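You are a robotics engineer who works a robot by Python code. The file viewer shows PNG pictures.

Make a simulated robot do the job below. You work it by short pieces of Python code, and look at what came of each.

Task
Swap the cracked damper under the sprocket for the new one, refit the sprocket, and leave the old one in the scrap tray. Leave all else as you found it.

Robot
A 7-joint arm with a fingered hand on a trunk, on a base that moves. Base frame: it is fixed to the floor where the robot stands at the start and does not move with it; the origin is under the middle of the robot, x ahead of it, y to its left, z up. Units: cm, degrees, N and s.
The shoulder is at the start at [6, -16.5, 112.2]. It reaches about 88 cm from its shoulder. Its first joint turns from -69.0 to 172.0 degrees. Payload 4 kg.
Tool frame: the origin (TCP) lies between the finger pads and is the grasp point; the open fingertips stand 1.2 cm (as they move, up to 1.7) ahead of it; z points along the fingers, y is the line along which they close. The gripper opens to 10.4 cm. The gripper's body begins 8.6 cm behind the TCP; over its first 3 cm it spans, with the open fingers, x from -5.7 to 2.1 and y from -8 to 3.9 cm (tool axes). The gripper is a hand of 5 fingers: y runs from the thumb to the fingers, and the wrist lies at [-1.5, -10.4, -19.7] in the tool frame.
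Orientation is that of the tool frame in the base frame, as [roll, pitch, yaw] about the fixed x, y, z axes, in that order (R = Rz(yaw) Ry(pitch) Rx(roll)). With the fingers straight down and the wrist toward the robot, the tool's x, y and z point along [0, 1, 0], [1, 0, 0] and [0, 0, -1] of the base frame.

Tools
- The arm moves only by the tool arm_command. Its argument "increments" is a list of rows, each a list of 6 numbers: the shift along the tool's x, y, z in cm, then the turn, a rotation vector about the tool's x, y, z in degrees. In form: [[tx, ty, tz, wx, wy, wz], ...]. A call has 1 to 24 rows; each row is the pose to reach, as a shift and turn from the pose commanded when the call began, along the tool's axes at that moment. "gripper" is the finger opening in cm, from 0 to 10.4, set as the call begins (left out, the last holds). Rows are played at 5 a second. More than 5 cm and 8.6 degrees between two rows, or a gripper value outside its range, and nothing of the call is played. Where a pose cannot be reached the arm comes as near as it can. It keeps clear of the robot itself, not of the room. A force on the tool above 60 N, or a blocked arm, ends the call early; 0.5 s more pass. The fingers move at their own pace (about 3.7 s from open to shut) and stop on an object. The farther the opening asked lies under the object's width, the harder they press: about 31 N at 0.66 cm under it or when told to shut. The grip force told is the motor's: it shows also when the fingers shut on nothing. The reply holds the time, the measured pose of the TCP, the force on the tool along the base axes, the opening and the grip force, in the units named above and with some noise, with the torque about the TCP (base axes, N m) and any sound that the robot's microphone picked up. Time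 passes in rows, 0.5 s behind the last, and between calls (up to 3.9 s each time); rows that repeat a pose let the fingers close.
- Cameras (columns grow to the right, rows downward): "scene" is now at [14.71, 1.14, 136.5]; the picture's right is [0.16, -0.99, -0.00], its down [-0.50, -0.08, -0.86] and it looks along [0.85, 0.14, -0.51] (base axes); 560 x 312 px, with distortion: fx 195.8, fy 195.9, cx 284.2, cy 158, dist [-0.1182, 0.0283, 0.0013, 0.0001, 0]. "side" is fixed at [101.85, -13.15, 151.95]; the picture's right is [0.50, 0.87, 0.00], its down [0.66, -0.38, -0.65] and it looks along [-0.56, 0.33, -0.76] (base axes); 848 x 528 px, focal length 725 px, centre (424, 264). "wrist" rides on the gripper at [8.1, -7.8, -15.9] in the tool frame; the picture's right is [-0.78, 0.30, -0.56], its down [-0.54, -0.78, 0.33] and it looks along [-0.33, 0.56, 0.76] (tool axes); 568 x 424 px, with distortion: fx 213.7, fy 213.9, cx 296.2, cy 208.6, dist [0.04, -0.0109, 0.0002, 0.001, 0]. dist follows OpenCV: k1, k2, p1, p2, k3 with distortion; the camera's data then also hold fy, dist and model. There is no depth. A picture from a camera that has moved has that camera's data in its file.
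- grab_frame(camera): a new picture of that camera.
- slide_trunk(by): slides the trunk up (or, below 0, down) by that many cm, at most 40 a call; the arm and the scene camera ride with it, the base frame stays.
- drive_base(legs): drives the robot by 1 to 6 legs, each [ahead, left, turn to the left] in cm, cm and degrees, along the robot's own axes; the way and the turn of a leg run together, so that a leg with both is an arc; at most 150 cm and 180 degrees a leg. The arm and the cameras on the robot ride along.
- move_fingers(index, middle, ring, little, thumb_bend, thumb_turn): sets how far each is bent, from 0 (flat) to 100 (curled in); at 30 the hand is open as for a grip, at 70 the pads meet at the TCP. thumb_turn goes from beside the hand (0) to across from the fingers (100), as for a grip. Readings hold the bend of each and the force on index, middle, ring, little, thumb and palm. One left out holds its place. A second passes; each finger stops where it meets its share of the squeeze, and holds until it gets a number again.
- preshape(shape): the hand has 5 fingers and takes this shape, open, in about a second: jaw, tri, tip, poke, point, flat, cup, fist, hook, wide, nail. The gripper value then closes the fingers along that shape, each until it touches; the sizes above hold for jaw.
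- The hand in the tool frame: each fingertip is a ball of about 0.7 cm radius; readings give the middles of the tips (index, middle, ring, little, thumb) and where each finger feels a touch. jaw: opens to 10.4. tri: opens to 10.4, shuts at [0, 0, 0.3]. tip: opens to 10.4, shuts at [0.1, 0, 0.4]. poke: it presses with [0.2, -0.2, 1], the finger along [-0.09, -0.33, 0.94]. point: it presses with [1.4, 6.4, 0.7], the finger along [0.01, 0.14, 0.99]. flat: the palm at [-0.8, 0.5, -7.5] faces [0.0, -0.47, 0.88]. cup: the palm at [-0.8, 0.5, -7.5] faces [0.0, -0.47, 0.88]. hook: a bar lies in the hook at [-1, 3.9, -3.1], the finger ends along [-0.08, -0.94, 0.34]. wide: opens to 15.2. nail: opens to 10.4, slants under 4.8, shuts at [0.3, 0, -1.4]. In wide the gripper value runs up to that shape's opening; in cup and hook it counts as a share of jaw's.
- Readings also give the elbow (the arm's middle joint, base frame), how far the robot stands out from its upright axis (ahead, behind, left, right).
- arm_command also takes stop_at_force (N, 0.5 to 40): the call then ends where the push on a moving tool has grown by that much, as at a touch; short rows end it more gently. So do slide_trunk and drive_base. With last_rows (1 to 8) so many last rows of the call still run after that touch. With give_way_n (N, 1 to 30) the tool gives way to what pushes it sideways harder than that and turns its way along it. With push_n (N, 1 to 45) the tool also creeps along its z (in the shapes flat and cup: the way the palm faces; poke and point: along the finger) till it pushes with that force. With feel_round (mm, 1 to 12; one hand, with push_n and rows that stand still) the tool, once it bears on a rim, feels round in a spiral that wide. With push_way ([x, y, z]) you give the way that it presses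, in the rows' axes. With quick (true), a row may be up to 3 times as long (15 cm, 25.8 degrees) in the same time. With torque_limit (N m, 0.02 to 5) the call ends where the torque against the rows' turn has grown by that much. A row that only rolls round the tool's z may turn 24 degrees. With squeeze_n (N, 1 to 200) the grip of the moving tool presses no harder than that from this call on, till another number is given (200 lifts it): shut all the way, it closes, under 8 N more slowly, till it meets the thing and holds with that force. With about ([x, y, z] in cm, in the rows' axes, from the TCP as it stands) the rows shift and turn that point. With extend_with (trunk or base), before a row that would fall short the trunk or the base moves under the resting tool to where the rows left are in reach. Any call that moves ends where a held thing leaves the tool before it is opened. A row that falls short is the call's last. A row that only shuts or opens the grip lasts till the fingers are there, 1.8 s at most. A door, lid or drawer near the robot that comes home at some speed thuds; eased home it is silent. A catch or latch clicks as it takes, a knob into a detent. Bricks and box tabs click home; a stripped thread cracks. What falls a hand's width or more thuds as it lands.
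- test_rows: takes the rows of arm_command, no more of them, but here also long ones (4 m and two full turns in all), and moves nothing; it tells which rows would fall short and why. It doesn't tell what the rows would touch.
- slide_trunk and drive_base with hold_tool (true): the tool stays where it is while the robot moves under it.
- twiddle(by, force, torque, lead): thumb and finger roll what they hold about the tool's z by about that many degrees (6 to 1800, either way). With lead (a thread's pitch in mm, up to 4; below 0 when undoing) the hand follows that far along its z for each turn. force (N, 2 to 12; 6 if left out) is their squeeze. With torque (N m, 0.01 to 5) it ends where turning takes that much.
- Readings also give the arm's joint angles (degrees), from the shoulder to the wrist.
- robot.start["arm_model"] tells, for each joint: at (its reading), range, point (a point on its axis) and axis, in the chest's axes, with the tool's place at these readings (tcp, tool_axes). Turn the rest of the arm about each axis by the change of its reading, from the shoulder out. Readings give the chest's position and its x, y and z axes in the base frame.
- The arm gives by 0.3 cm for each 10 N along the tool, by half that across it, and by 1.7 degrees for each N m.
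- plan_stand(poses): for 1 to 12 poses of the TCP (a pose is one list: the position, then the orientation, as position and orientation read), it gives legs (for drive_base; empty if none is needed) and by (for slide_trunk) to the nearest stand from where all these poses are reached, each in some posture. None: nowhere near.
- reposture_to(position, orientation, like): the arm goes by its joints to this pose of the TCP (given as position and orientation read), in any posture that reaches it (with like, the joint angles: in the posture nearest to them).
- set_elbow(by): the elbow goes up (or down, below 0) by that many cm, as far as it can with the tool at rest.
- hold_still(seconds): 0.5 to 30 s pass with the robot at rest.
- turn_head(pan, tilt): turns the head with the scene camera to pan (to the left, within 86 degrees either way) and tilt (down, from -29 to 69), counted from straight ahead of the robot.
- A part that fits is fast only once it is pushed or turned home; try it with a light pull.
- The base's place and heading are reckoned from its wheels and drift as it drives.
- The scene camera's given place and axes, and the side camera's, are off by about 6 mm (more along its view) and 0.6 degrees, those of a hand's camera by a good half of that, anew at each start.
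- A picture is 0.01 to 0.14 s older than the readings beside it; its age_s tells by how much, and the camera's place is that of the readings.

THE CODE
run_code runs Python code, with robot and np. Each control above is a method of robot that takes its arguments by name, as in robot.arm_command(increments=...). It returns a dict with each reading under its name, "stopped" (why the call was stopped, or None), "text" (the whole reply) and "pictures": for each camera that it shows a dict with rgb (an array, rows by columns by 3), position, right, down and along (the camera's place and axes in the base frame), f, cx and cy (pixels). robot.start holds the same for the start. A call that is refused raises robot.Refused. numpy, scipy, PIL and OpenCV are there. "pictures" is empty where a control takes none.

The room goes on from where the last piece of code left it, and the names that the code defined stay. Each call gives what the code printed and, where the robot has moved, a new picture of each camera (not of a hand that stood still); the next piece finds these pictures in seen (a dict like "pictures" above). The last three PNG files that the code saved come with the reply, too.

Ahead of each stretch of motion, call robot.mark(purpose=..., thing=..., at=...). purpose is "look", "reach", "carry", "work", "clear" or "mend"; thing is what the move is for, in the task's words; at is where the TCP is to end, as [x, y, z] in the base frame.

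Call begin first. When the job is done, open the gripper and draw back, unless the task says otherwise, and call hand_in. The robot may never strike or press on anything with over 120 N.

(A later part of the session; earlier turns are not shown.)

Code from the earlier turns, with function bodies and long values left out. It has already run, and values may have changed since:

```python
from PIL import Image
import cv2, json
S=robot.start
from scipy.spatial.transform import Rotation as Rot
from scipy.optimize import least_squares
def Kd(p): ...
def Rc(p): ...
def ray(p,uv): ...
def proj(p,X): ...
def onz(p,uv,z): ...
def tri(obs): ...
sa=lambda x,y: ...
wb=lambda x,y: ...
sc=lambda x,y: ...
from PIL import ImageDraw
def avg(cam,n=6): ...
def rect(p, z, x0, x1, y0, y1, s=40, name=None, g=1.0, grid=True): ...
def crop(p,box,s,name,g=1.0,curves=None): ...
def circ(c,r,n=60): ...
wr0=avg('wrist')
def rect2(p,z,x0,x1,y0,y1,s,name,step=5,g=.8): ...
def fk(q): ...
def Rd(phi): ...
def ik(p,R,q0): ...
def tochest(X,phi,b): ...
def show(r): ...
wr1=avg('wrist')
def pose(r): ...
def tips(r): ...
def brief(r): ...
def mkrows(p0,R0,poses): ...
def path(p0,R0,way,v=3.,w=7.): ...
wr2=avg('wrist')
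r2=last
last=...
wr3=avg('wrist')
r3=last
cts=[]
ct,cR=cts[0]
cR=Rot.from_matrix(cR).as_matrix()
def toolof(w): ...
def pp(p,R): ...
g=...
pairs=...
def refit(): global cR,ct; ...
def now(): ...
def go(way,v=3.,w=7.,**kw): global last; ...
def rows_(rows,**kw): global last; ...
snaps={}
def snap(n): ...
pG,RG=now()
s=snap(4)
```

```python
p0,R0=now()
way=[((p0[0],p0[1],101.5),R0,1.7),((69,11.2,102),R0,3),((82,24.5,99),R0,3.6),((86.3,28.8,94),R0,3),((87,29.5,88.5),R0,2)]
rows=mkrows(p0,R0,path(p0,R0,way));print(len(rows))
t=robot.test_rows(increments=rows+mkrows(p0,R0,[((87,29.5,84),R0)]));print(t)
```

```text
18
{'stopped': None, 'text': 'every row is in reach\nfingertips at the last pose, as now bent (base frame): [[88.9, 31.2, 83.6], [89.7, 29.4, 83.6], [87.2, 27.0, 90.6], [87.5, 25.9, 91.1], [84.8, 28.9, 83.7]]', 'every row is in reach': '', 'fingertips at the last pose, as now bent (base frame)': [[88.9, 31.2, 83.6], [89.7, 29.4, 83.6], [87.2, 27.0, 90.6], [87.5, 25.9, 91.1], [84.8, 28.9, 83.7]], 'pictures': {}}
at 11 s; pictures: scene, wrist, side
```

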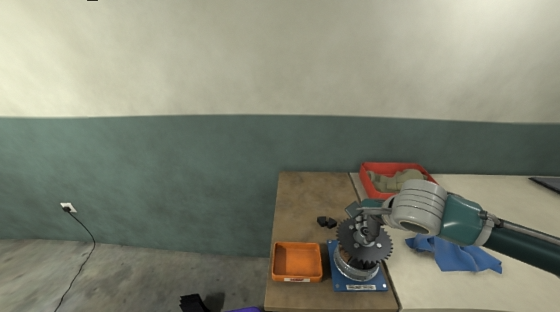

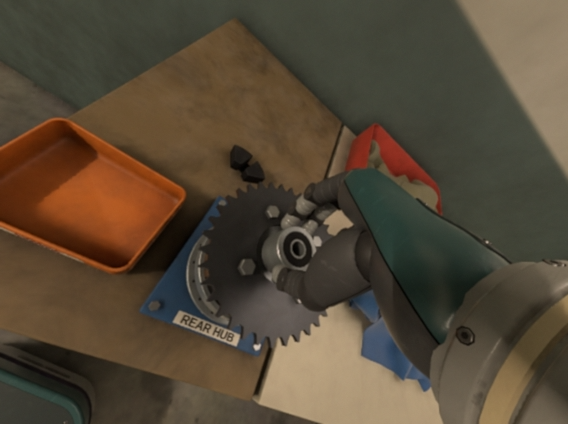

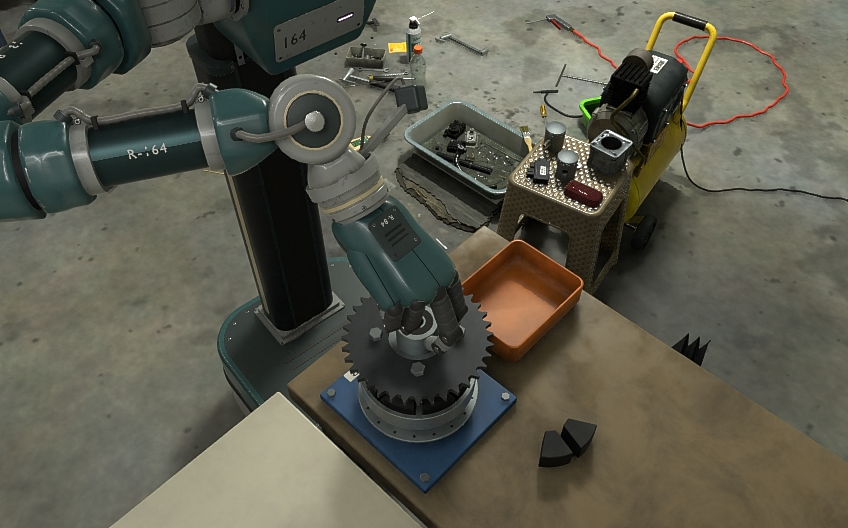

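```python
robot.mark(purpose='carry',thing='sprocket',at=[87,29.5,86])
rows_(rows)
s=snap(5)
if not last['stopped']:
    rows_([[0,0,.3*i,0,0,0] for i in range(1,16)],stop_at_force=6)
s=snap(6)
crop(s['wrist'],(170,150,390,370),5,'a.png',.7)
crop(s['side'],(340,310,500,460),7,'b.png',.6)
rect(s['side'],86.5,57,74,-1,16,60,'c.png',.6)
```

```text
stopped : None | time : 15.6 | position : [86.79, 29.46, 88.61] | orientation : [179.8, -0.1, 107.2] | ft_force : [-0.3, -0.2, -7.2] | ft_torque : [0.03, 0.05, 0.0] | finger_gap : 2.91 | finger_force : 30.8 | bend : [58.0, 56.0, 100.0, 100.0, 58.0, 100.0] | finger forces : [17.2, 17.7, 0.1, 0.1, 28.0, 0.1] | fingertips : [[0.92, 2.28, 0.4], [-0.87, 2.58, 0.39], [-2.52, -0.37, -6.56], [-3.74, -0.5, -7.11], [-0.01, -2.21, 0.22]] | touch : [[0.59, 1.93, 0.43], [-0.76, 2.15, 0.4], None, None, [-0.23, -1.79, 0.29]] | joint angles : [87.6, 9.1, -92.3, 54.0, 63.6, -58.1, 45.9] | joints allow a turn about the tool's z of : [50.0, -50.0] | 
[86.88 29.53 88.56] [179.95  -0.01 107.13]
stopped : stopped in row 15: the force on the tool changed by as much as was asked; the commanded pose now lies on the row's line, as far along as the tool got | time : 19.1 | position : [87.06, 29.56, 84.75] | orientation : [179.8, 0.0, 107.2] | ft_force : [0.4, 0.2, -4.3] | ft_torque : [0.02, -0.02, 0.03] | finger_gap : 2.82 | finger_force : 31.2 | bend : [58.0, 56.0, 100.0, 100.0, 58.0, 100.0] | finger forces : [18.6, 19.1, 0.0, 0.0, 27.6, 0.0] | fingertips : [[0.92, 2.28, 0.4], [-0.74, 2.62, 0.44], [-2.52, -0.37, -6.56], [-3.74, -0.5, -7.11], [0.21, -2.27, 0.25]] | touch : [[0.64, 2.02, 0.36], [-0.56, 2.21, 0.44], None, None, [-0.06, -1.85, 0.36]] | joint angles : [84.7, 8.0, -94.1, 51.5, 62.3, -54.4, 46.5] | joints allow a turn about the tool's z of : [50.0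, -50.0] | stopped in row 15 : the force on the tool changed by as much as was asked; the commanded pose now lies on the row's line, as far along as the tool got | 
[87.11 29.45 84.88] [179.95   0.13 107.11]
at 19 s; pictures: scene, wrist, side, a.png, b.png, c.png
```

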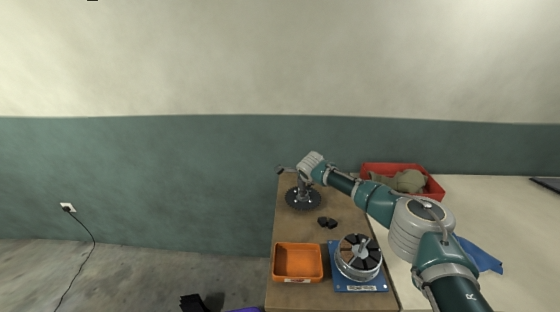

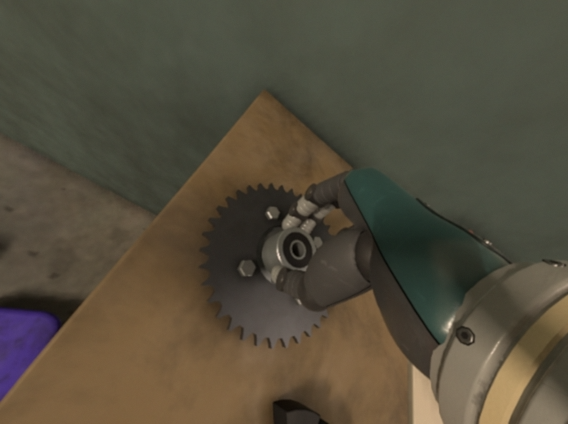

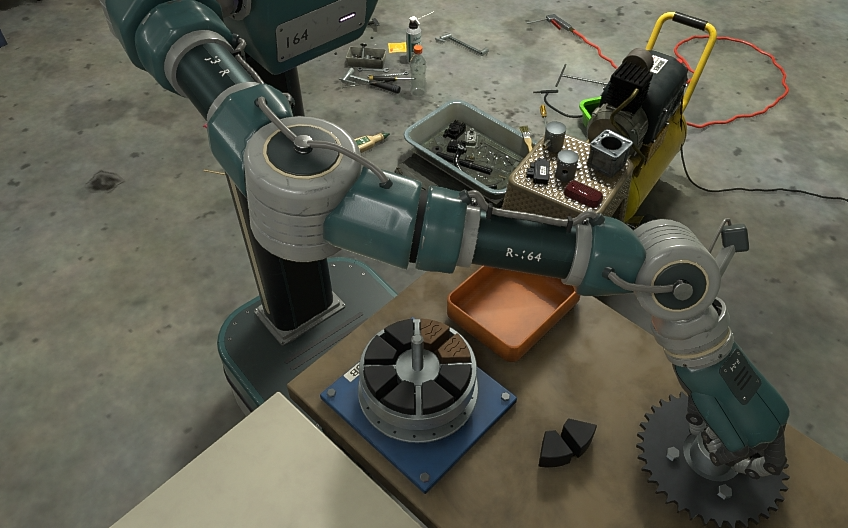

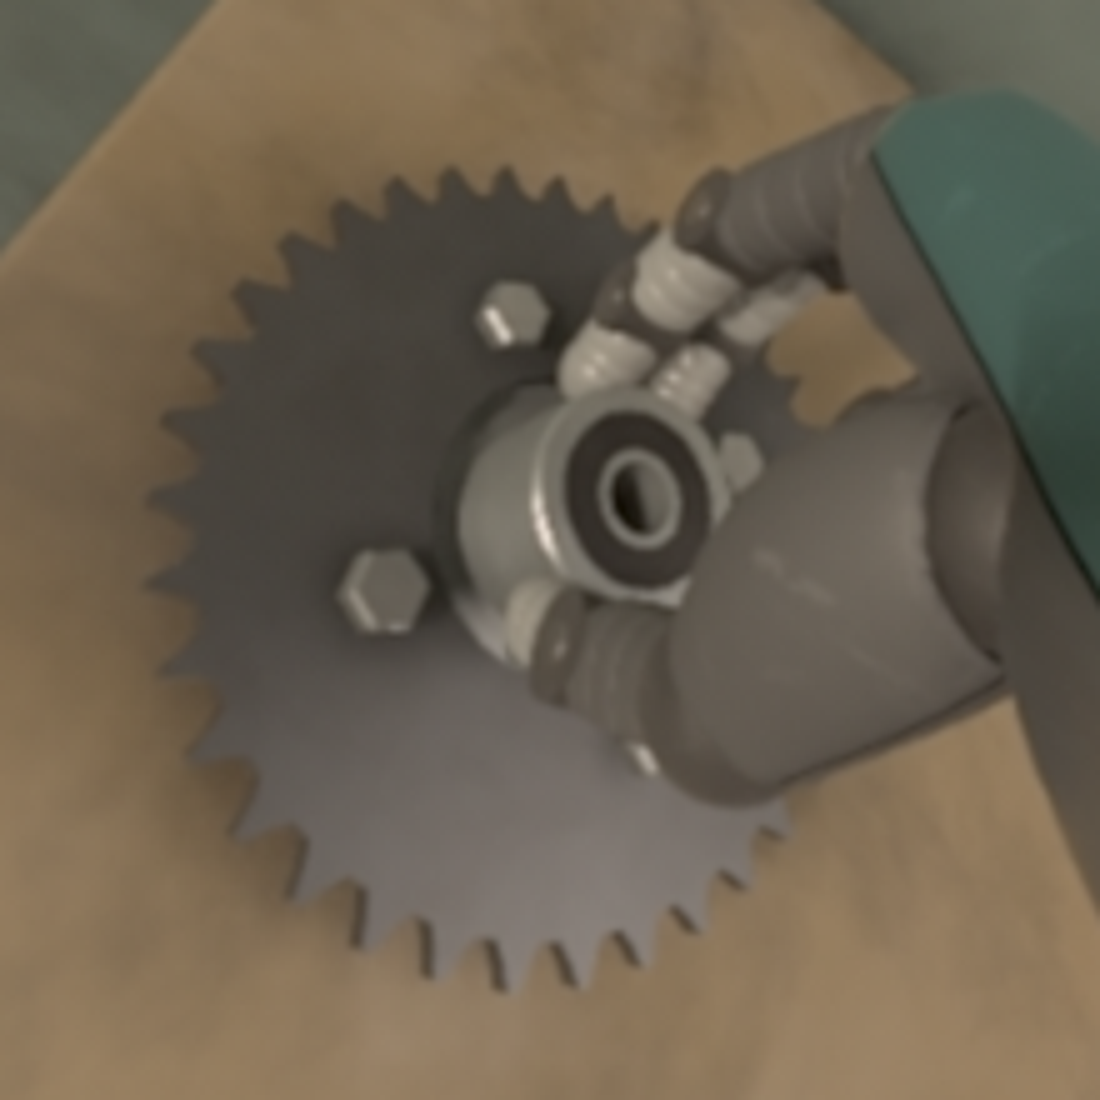

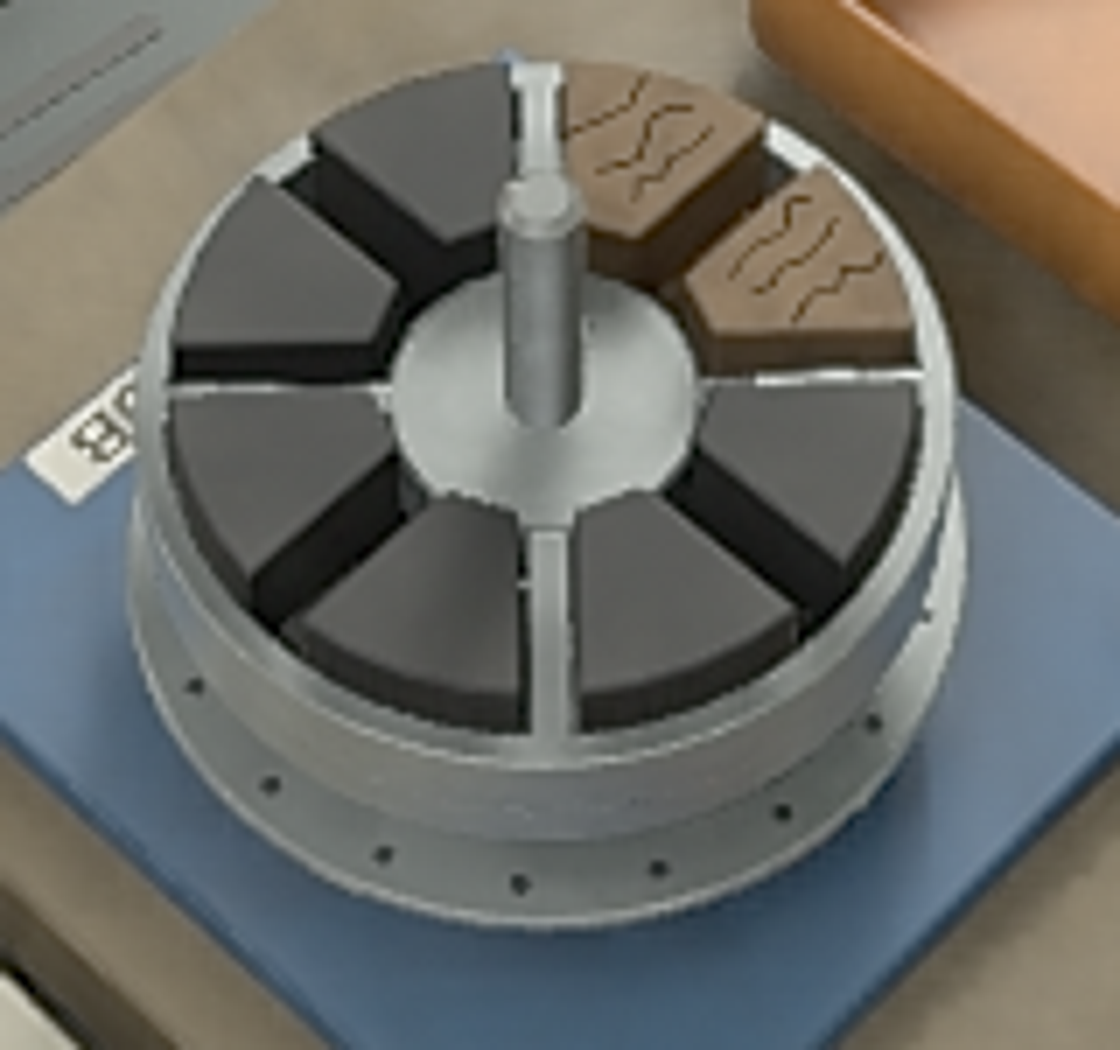

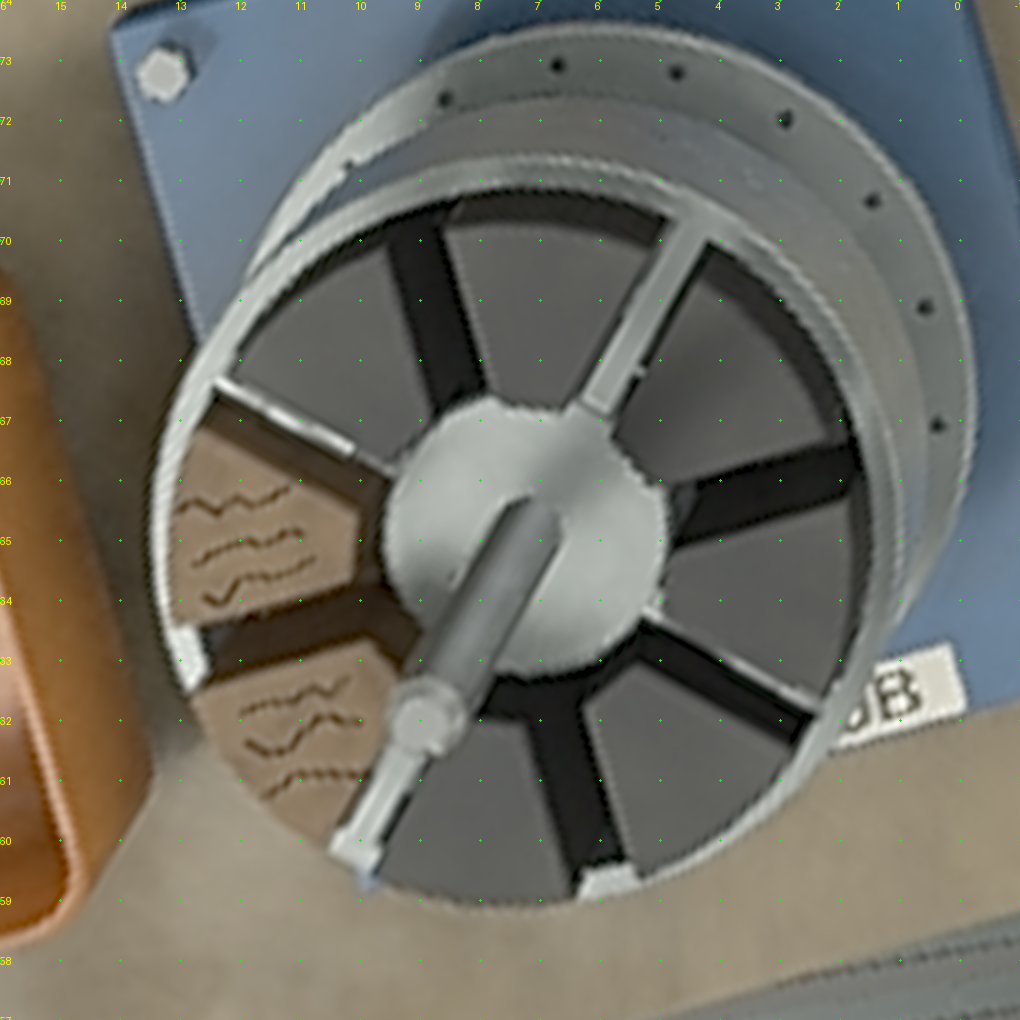

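```python
pRest,RRest=now();pp(pRest,RRest)
refit();print(ct)
def intool(w):
    p=dict(w);p['position']=ct.copy();p['right'],p['down'],p['along']=cR.T;return p
def rectx(w,x,name,s=60,du=(-2,1)):
    p=intool(w)
    ys=np.arange(-9,9,1/s);zs=np.arange(-10,3,1/s)
    Y,Z=np.meshgrid(ys,zs)
    uv=(proj(p,np.stack([np.full(Y.size,x),Y.ravel(),Z.ravel()],1))+du).reshape(Y.shape+(2,)).astype(np.float32)
    im=cv2.remap(np.asarray(p['rgb'],np.float32),uv[...,0],uv[...,1],cv2.INTER_CUBIC)
    I=Image.fromarray((255*(np.clip(im,0,255)/255)**.7).astype(np.uint8));D=ImageDraw.Draw(I)
    for z in range(-10,3):
        D.text((0,(z+10)*s),str(z),fill=(255,255,0))
        for y in range(-9,9):
            u,v=(y+9)*s,(z+10)*s;D.ellipse((u-1.5,v-1.5,u+1.5,v+1.5),fill=(0,255,0))
    for y in range(-9,9): D.text(((y+9)*s,0),str(y),fill=(255,255,0))
    I.save(name)
rectx(wr0,0,'a.png');rectx(wr2,0,'b.png');rectx(snaps[6]['wrist'],0,'c.png')
```

```text
[87.08 29.5  84.82] [179.87   0.06 107.16]
[  8.24551609  -7.87847955 -15.95813592]
at 19 s; pictures: a.png, b.png, c.png
```

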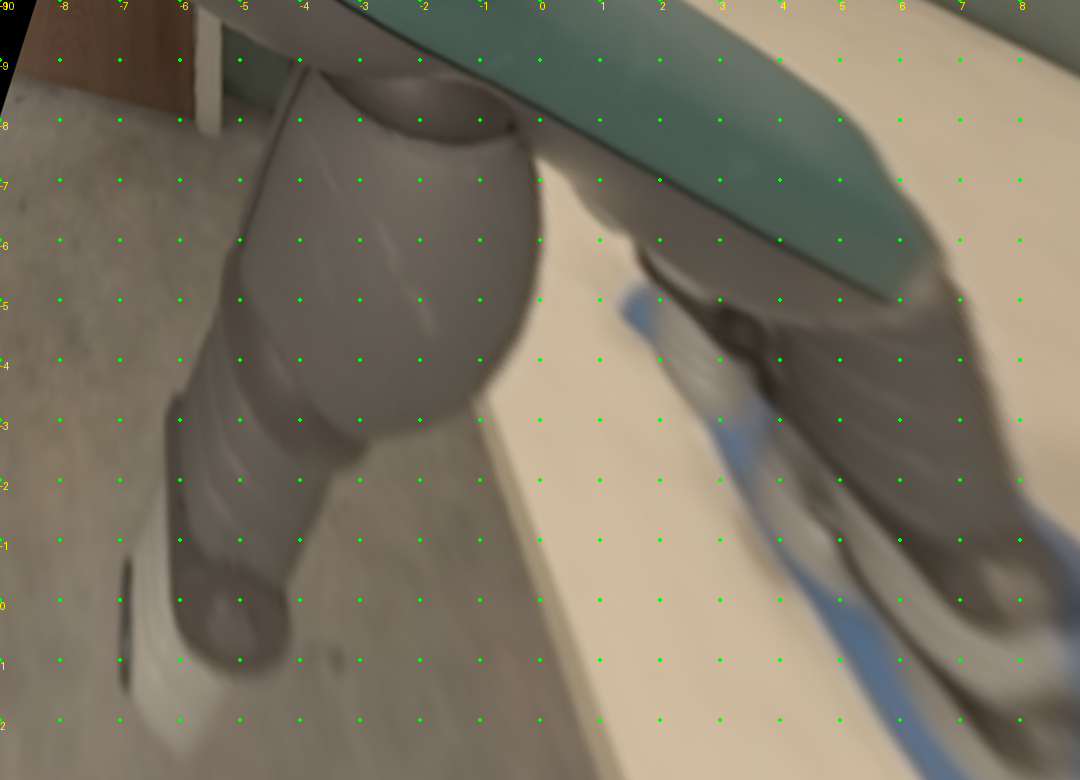

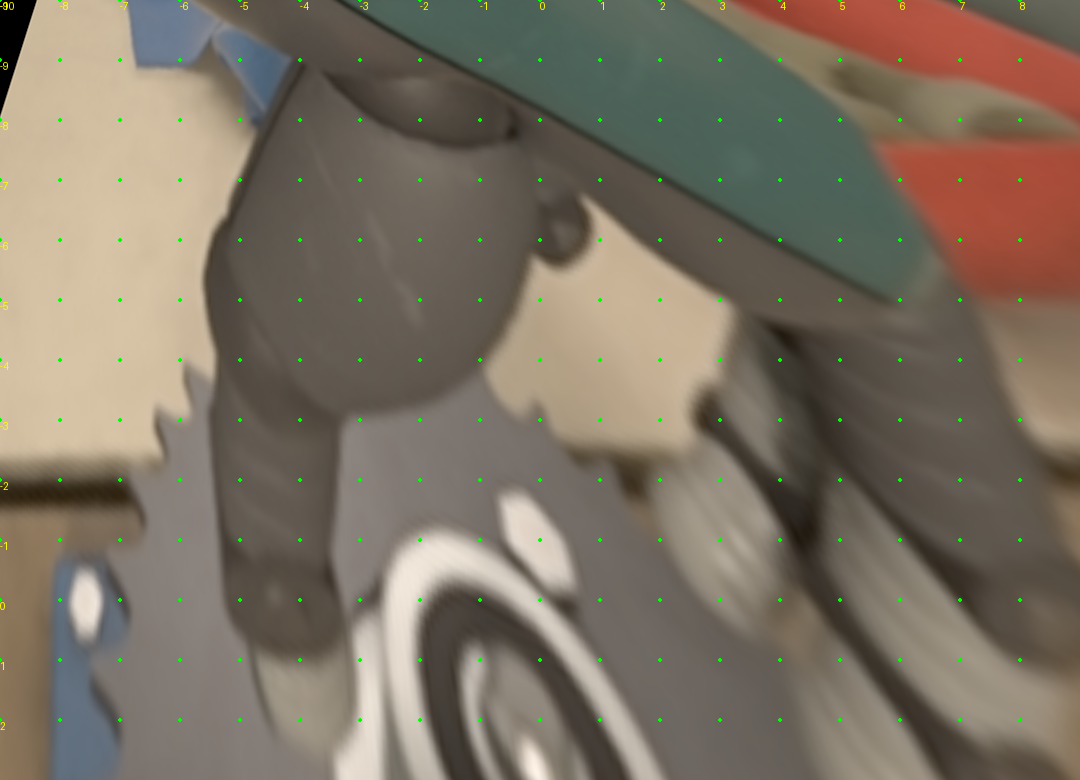

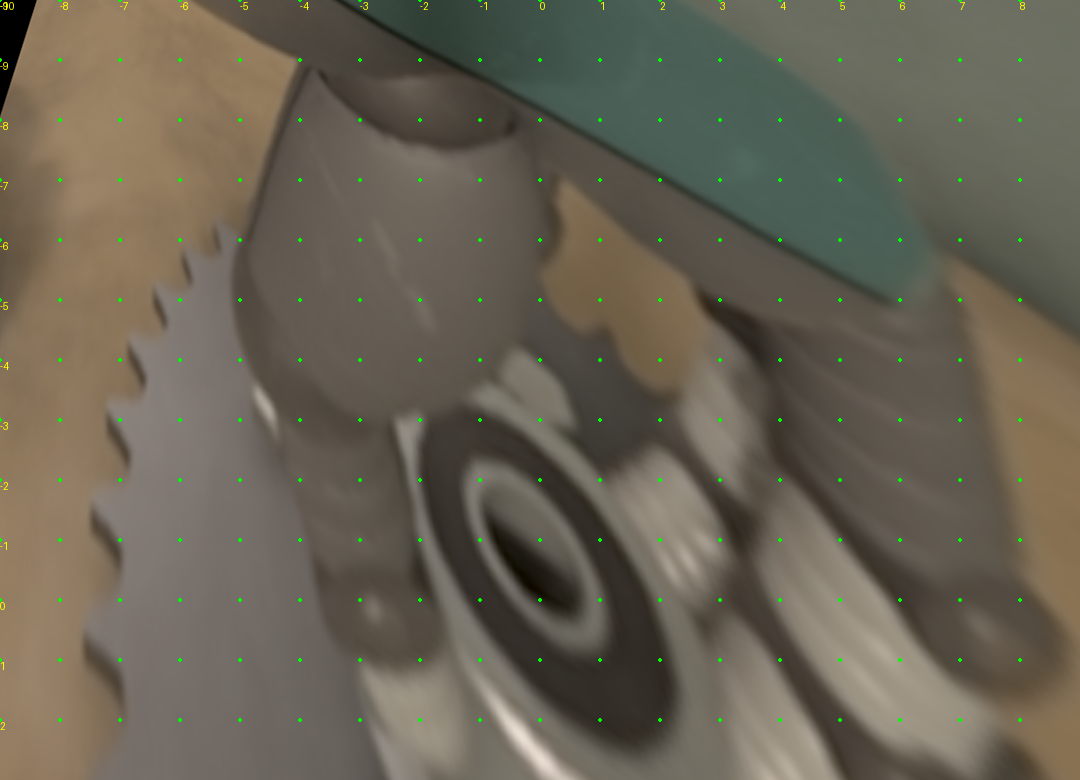

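```python
side6=snaps[6]['side']
def corners(c,ang,z,ri,ro,hs,hr):
    # per lobe sign: inner-slot, inner-rib, outer-rib, outer-slot
    out={}
    for sg in (1,-1):
        for nm,r,a in (('is',ri,np.arcsin(hs/ri)),('ir',ri,np.pi/4-np.arcsin(hr/ri)),('or',ro,np.pi/4-np.arcsin(hr/ro)),('os',ro,np.arcsin(hs/ro))):
            t=np.radians(ang)+sg*a;out[(sg,nm)]=np.array([c[0]+r*np.cos(t),c[1]+r*np.sin(t),z])
    return out
obsH={0:{(1,'is'):(637,238),(1,'os'):(766,119),(1,'or'):(567,60),(-1,'is'):(686,279),(-1,'ir'):(713,334),(-1,'or'):(913,329),(-1,'os'):(815,163)},
1:{(-1,'or'):(511,62),(-1,'is'):(446,242),(-1,'os'):(311,134),(1,'is'):(397,286),(1,'ir'):(375,342),(1,'or'):(174,345),(1,'os'):(262,177)},
2:{(-1,'ir'):(374,394),(-1,'or'):(172,403),(-1,'is'):(397,450),(-1,'os'):(250,584),(1,'is'):(447,493),(1,'os'):(300,630),(1,'ir'):(517,515),(1,'or'):(519,695)},
3:{(-1,'ir'):(577,514),(-1,'or'):(581,695),(-1,'is'):(645,490),(-1,'os'):(797,615),(1,'is'):(693,443),(1,'os'):(846,568),(1,'ir'):(713,387),(1,'or'):(918,383)}}
obsH={k:{n:(340+u/7-.5,310+v/7-.5) for n,(u,v) in o.items()} for k,o in obsH.items()}
def f(x):
    e=[]
    for k,o in obsH.items():
        C=corners(x[:2],x[2]+90*k,87.5,*x[3:])
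        for n,uv in o.items(): e+=list(proj(side6,C[n])[0]-uv)
    return np.array(e)
r=least_squares(f,[65.3,7.2,106,2.5,5.6,.5,.4]);print(r.x.round(3),r.fun.std());hubfit=r.x
obsN={(-1,'ir'):(266,343),(-1,'is'):(397,327),(-1,'os'):(621,622),(-1,'or'):(211,672),(1,'is'):(503,270),(1,'ir'):(565,177),(1,'or'):(936,262),(1,'os'):(730,558)}
obsN={n:(525+u/13-.5,405+v/13-.5) for n,(u,v) in obsN.items()}
obsNb={(-1,'or'):(181,797),(-1,'os'):(583,748),(1,'os'):(692,685),(1,'is'):(467,400)}
obsNb={n:(525+u/13-.5,405+v/13-.5) for n,(u,v) in obsNb.items()}
def f(x):
    e=[]
    for o,z in ((obsN,80+x[7]),(obsNb,80)):
        C=corners(x[:2],x[2],z,*x[3:7])
        for n,uv in o.items(): e+=list(proj(side6,C[n])[0]-uv)
    return np.array(e)
r=least_squares(f,[74,17,0,2.5,5.6,.5,.4,2]);print(r.x.round(3),r.fun.std());newfit=r.x
c=hubfit[:2]
crop(side6,(350,310,490,450),8,'a.png',.6,[circ((*c,86.5),2.35),circ((*c,86.5),5.7),circ((*c,86.5),6.1),circ((*c,86.5),.6,20),circ((*c,92),.45,20)])
crop(snaps[6]['scene'],(325,220,400,295),13,'b.png',.6)
```

```text
[ 65.205   7.181 106.477   2.625   5.619   0.533   0.463] 0.32359237484822817
[74.292 17.811  0.053  2.694  5.659  0.544  0.499  2.221] 0.1661459924583651
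at 19 s; pictures: a.png, b.png
```

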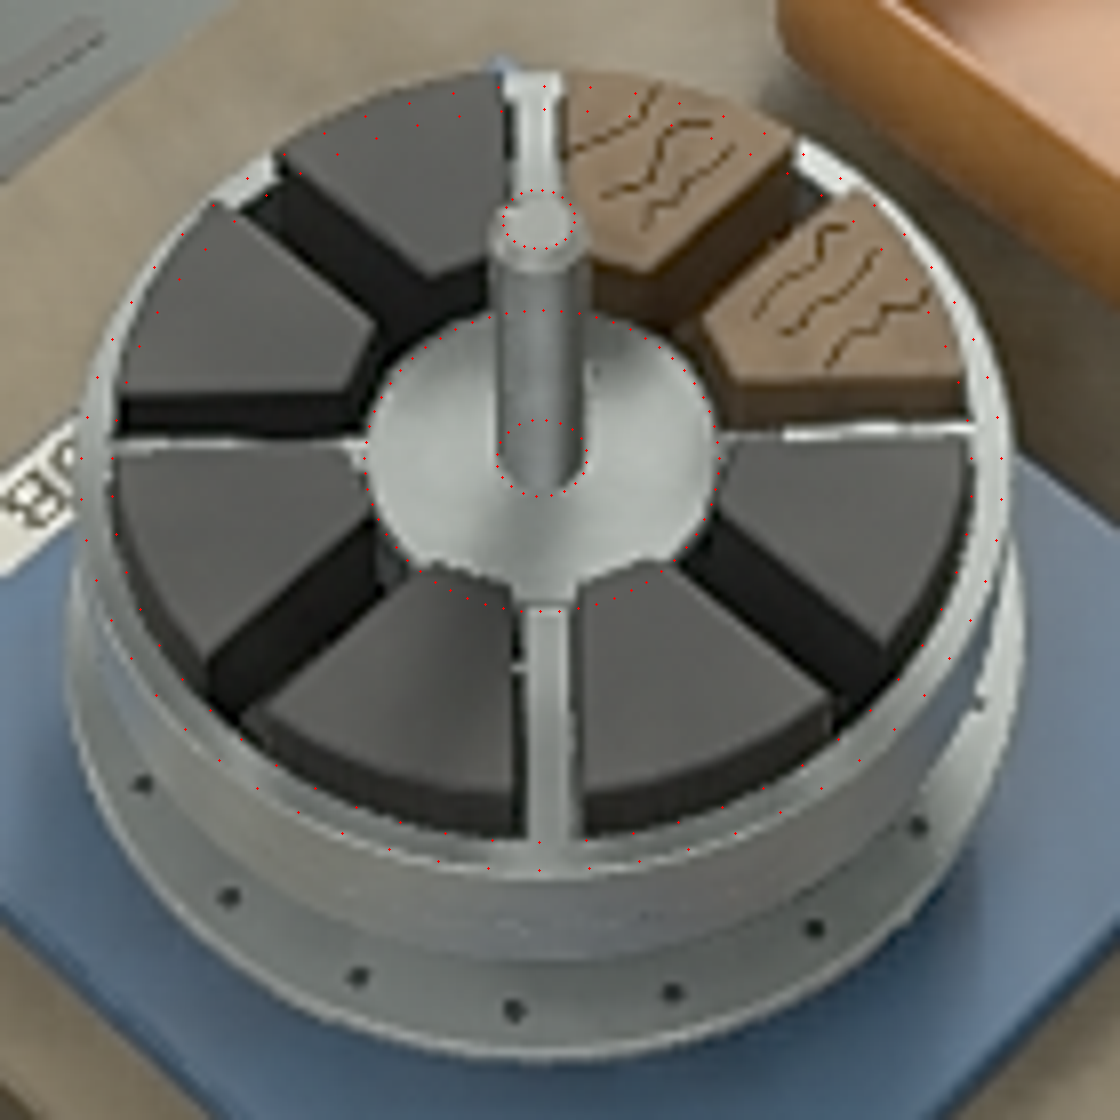

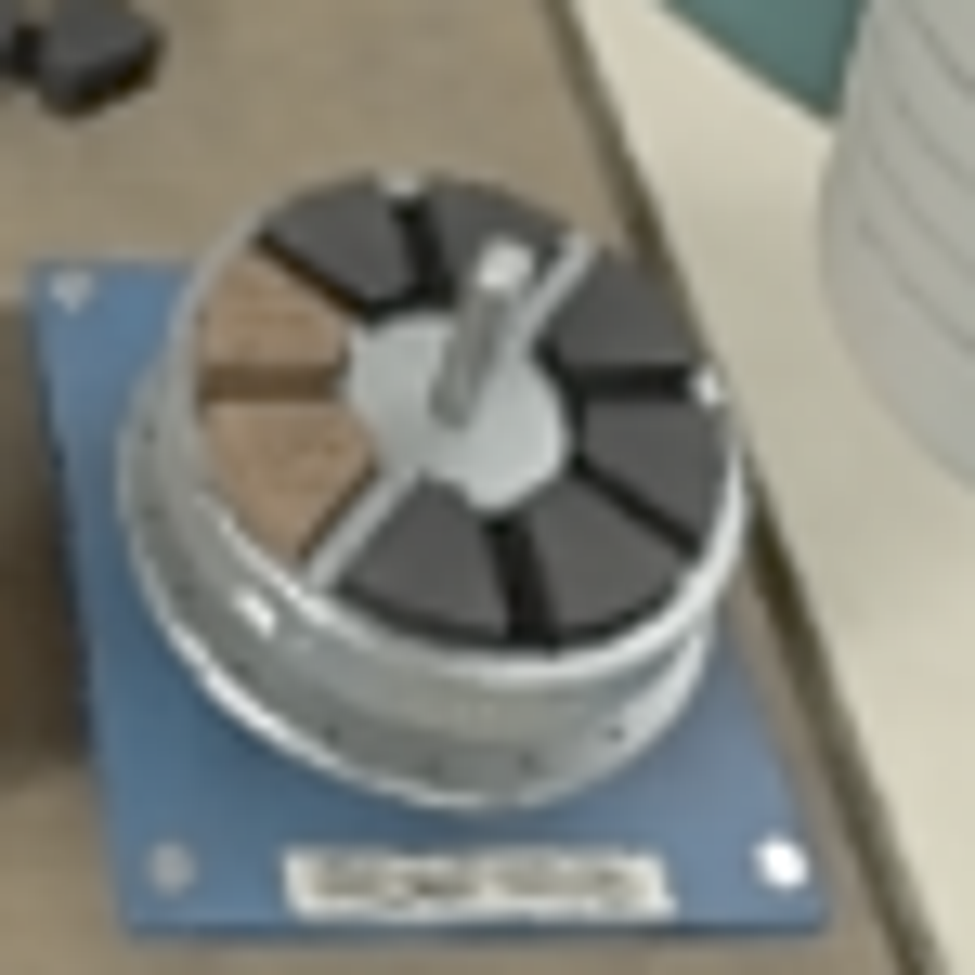

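```python
def Rl(phi,lean=28): return Rd(phi)@Rot.from_euler('y',-lean,degrees=True).as_matrix()
def dpt(c,ang,xy,z):
    a=np.radians(ang);return np.array([c[0]+xy[0]*np.cos(a)-xy[1]*np.sin(a),c[1]+xy[0]*np.sin(a)+xy[1]*np.cos(a),z])
hubc=np.array([65.38,7.12]);huba=106.5
p0,R0=now()
gO=dpt(hubc,huba,(3.72,-1.79),87.5);gN=dpt(newfit[:2],0,(3.72,-1.79),82)
print(gO,gN)
print(robot.test_rows(increments=mkrows(p0,R0,[(p0+[0,0,6],R0),(gO+[0,0,9],Rl(76.5)),(gO,Rl(76.5)),(gO+[0,0,6],Rl(76.5)),((60,23,88),Rl(76.5)),(gN+[0,0,10],Rl(-30)),(gN,Rl(-30)),(gN+[0,0,14],Rl(-30)),(gO+[0,0,9],Rl(76.5)),(gO,Rl(76.5))]))['text'])
robot.mark(purpose='clear',thing='sprocket',at=[86.5,29,91])
rows_([[0]*6],gripper=6)
go([(p0+[0,0,3],R0,1.5),((86.5,29,91),R0,2)])
robot.mark(purpose='reach',thing='cracked damper',at=[float(x) for x in gO])
last=robot.preshape(shape='tip');brief(last)
s=snap(7)
crop(s['wrist'],(150,150,370,370),5,'a.png',.7)
```

```text
[66.03975024 11.19519688 87.5       ] [78.01236019 16.02111169 82.        ]
every row is in reach
fingertips at the last pose, as now bent (base frame): [[65.8, 13.7, 86.7], [67.3, 13.6, 87.4], [65.0, 11.1, 94.3], [65.7, 10.8, 95.4], [65.4, 9.1, 87.1]]
stopped : None | time : 20.8 | position : [86.99, 29.57, 84.7] | orientation : [179.7, -0.1, 107.2] | ft_force : [-0.2, 0.2, 0.2] | mean force : [0.35, 0.3, -0.38] | ft_torque : [0.02, 0.0, -0.01] | finger_gap : 6.05 | finger_force : 0.0 | bend : [46.0, 46.0, 97.0, 96.0, 47.0, 99.0] | finger forces : [0.0, 0.0, 0.0, 0.0, 0.0, 0.1] | fingertips : [[0.88, 3.63, 0.36], [-0.95, 3.77, 0.41], [-2.5, -0.79, -5.8], [-3.62, -0.78, -6.14], [-0.05, -3.84, 0.32]] | joint angles : [84.5, 8.0, -94.1, 51.2, 62.3, -54.2, 46.4] | joints allow a turn about the tool's z of : [50.0, -50.0] | 
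stopped : None | time : 22.3 | position : [86.61, 29.12, 90.99] | orientation : [179.7, -0.1, 107.2] | ft_force : [0.0, -0.8, -0.7] | ft_torque : [0.01, 0.0, 0.01] | finger_gap : 6.04 | finger_force : 0.0 | bend : [47.0, 46.0, 95.0, 96.0, 47.0, 99.0] | finger forces : [0.0, 0.1, 0.0, 0.0, 0.1, 0.0] | fingertips : [[0.88, 3.63, 0.36], [-0.95, 3.77, 0.41], [-2.53, -0.65, -5.57], [-3.62, -0.78, -6.14], [-0.05, -3.84, 0.32]] | joint angles : [89.2, 10.6, -90.9, 56.2, 64.1, -60.5, 45.6] | joints allow a turn about the tool's z of : [50.0, -60.0] | 
stopped : None | time : 23.2 | position : [86.59, 29.12, 90.99] | orientation : [179.7, -0.1, 107.2] | ft_force : [1.1, 0.6, 0.1] | ft_torque : [0.01, -0.02, -0.02] | finger_gap : 9.85 | finger_force : 0.1 | bend : [30.0, 92.0, 95.0, 96.0, 30.0, 97.0] | finger forces : [0.0, 0.0, 0.0, 0.0, 0.0, 0.1] | fingertips : [[0.09, 5.96, 0.23], [-0.89, -0.36, -4.58], [-2.53, -0.65, -5.57], [-3.62, -0.78, -6.14], [0.08, -5.9, 0.2]] | joint angles : [89.2, 10.6, -90.9, 56.3, 64.0, -60.5, 45.6] | 
[86.49 28.96 91.02] [179.77   0.07 107.14]
at 23 s; pictures: scene, wrist, side, a.png
```

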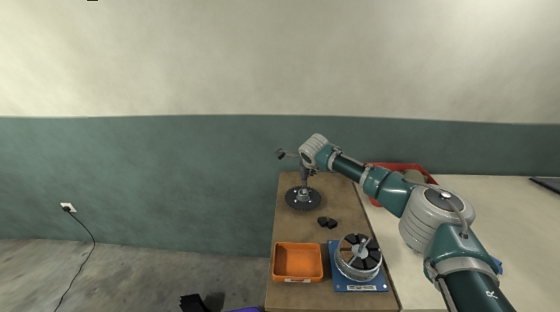

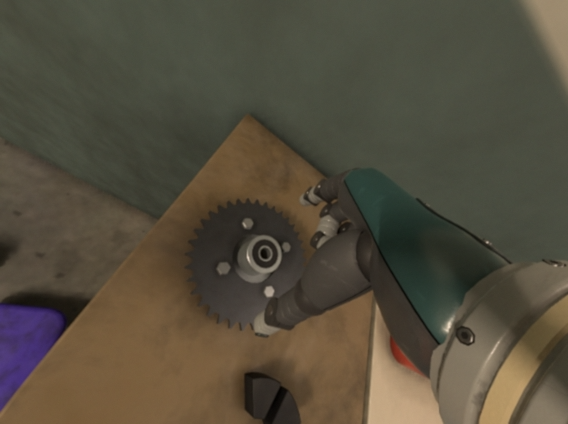

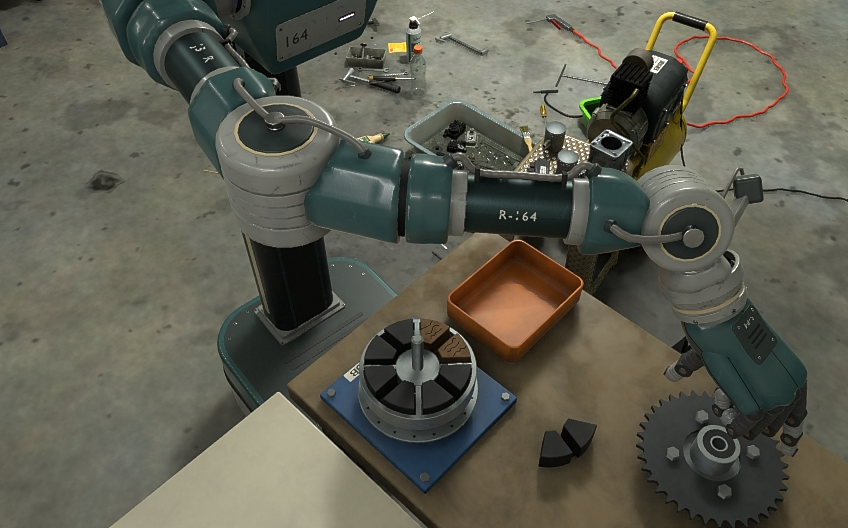

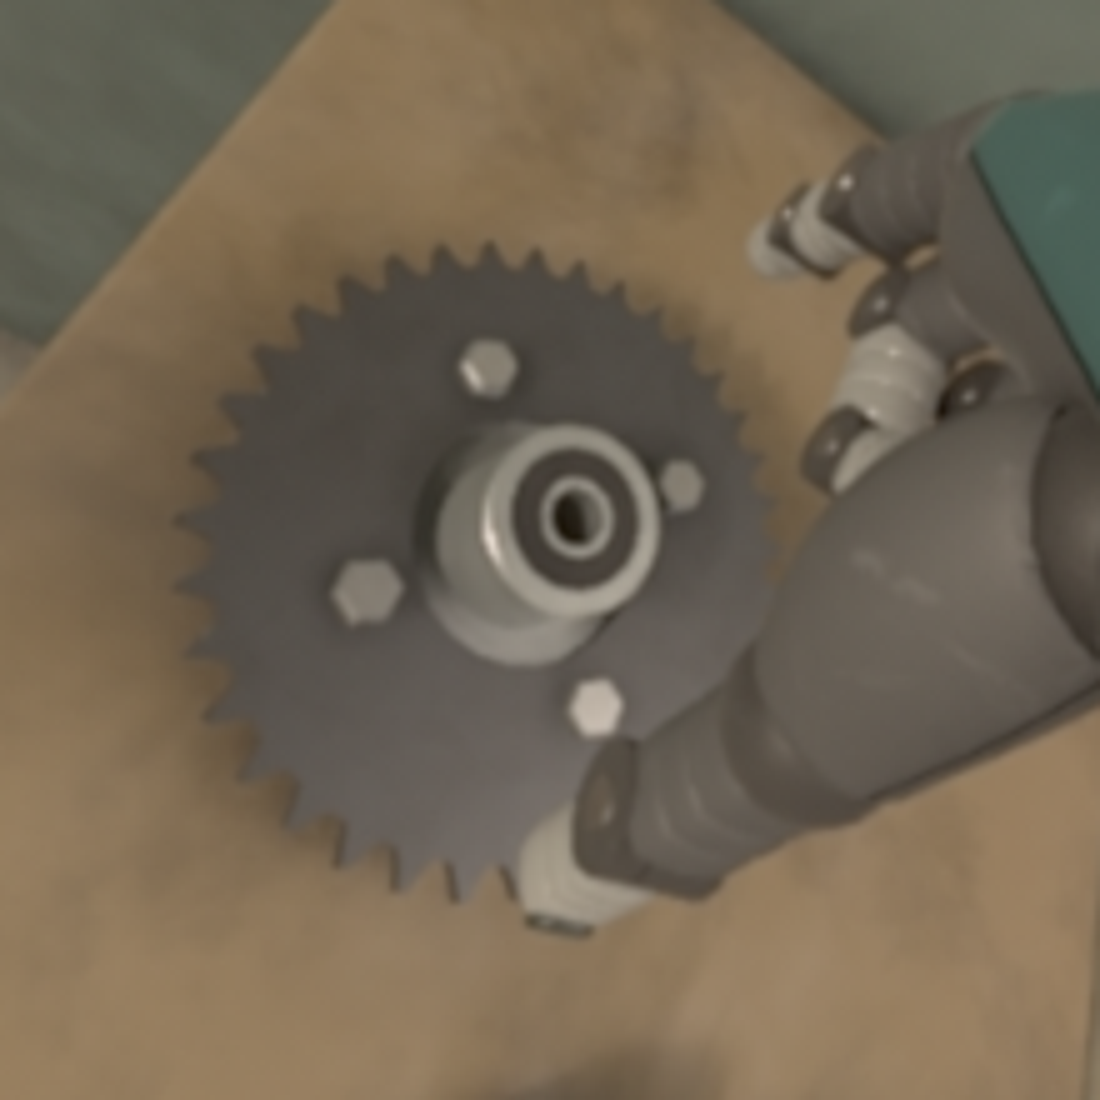

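```python
def spline(p0,R0,pts,R1,n,rot_end=1.0,rot_start=0.0):
    from scipy.interpolate import PchipInterpolator
    Q=np.array([p0]+[np.array(p,float) for p in pts]);d=np.r_[0,np.cumsum(np.linalg.norm(np.diff(Q,axis=0),axis=1))]
    f=PchipInterpolator(d/d[-1],Q);rv=Rot.from_matrix(R0.T@R1).as_rotvec();out=[]
    for i in range(1,n+1):
        t=i/n;u=.5*t+.5*(3*t*t-2*t**3);k=np.clip((t-rot_start)/(rot_end-rot_start),0,1)
        out.append((f(u),R0@Rot.from_rotvec(rv*k).as_matrix()))
    return out
def flow(pts,R1,n,rot_end=1.0,rot_start=0.0,**kw):
    p0,R0=now();return rows_(mkrows(p0,R0,spline(p0,R0,pts,R1,n,rot_end,rot_start)),**kw)
uy=Rd(76.5)[:,1];ux=Rd(76.5)[:,0]
h=gO+1.5*uy+1.0*ux;h[2]=94.3
flow([(76,21,96),h],Rl(76.5),13,gripper=3.8)
s=snap(8)
T=tips(last);print(T.round(2))
def hubcurves(c,z,a=106.5):
    return [circ((*c,z-1),2.35),circ((*c,z-1),6.15),circ((*c,z-1),.6,20),circ((*c,z+4.5),.45,20)]+[np.array(list(corners(c,a+90*k,z,*hubfit[3:]).values())) for k in range(4)]
crop(s['wrist'],(200,150,400,350),6,'a.png',.7,[T[[0,4]]]+hubcurves(hubc,87.5))
crop(s['side'],(360,250,520,410),7,'b.png',.7,[T[[0,4]]])
```

```text
stopped : None | time : 26.3 | position : [65.54, 12.96, 94.37] | orientation : [-179.7, 27.9, 166.7] | ft_force : [0.0, -0.4, 0.0] | ft_torque : [-0.03, 0.01, 0.03] | finger_gap : 3.62 | finger_force : 0.2 | bend : [55.0, 93.0, 95.0, 96.0, 55.0, 100.0] | finger forces : [0.0, 0.0, 0.0, 0.0, 0.0, 0.0] | fingertips : [[-0.05, 2.58, 0.42], [-0.98, -0.43, -4.76], [-2.53, -0.65, -5.57], [-3.62, -0.78, -6.14], [-0.03, -2.67, 0.28]] | joint angles : [97.6, 57.2, -97.6, 126.8, 61.8, -51.6, 4.5] | joints allow a turn about the tool's z of : [90.0, -200.0] | 
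[65.6  13.14 94.46] [-179.76   27.93  166.8 ]
[[ 66.37  15.41  94.01]
 [ 64.12  12.88  99.04]
 [ 65.04  12.44 100.48]
 [ 65.68  12.16 101.49]
 [ 65.07  10.33  94.15]]
at 26 s; pictures: scene, wrist, side, a.png, b.png
```

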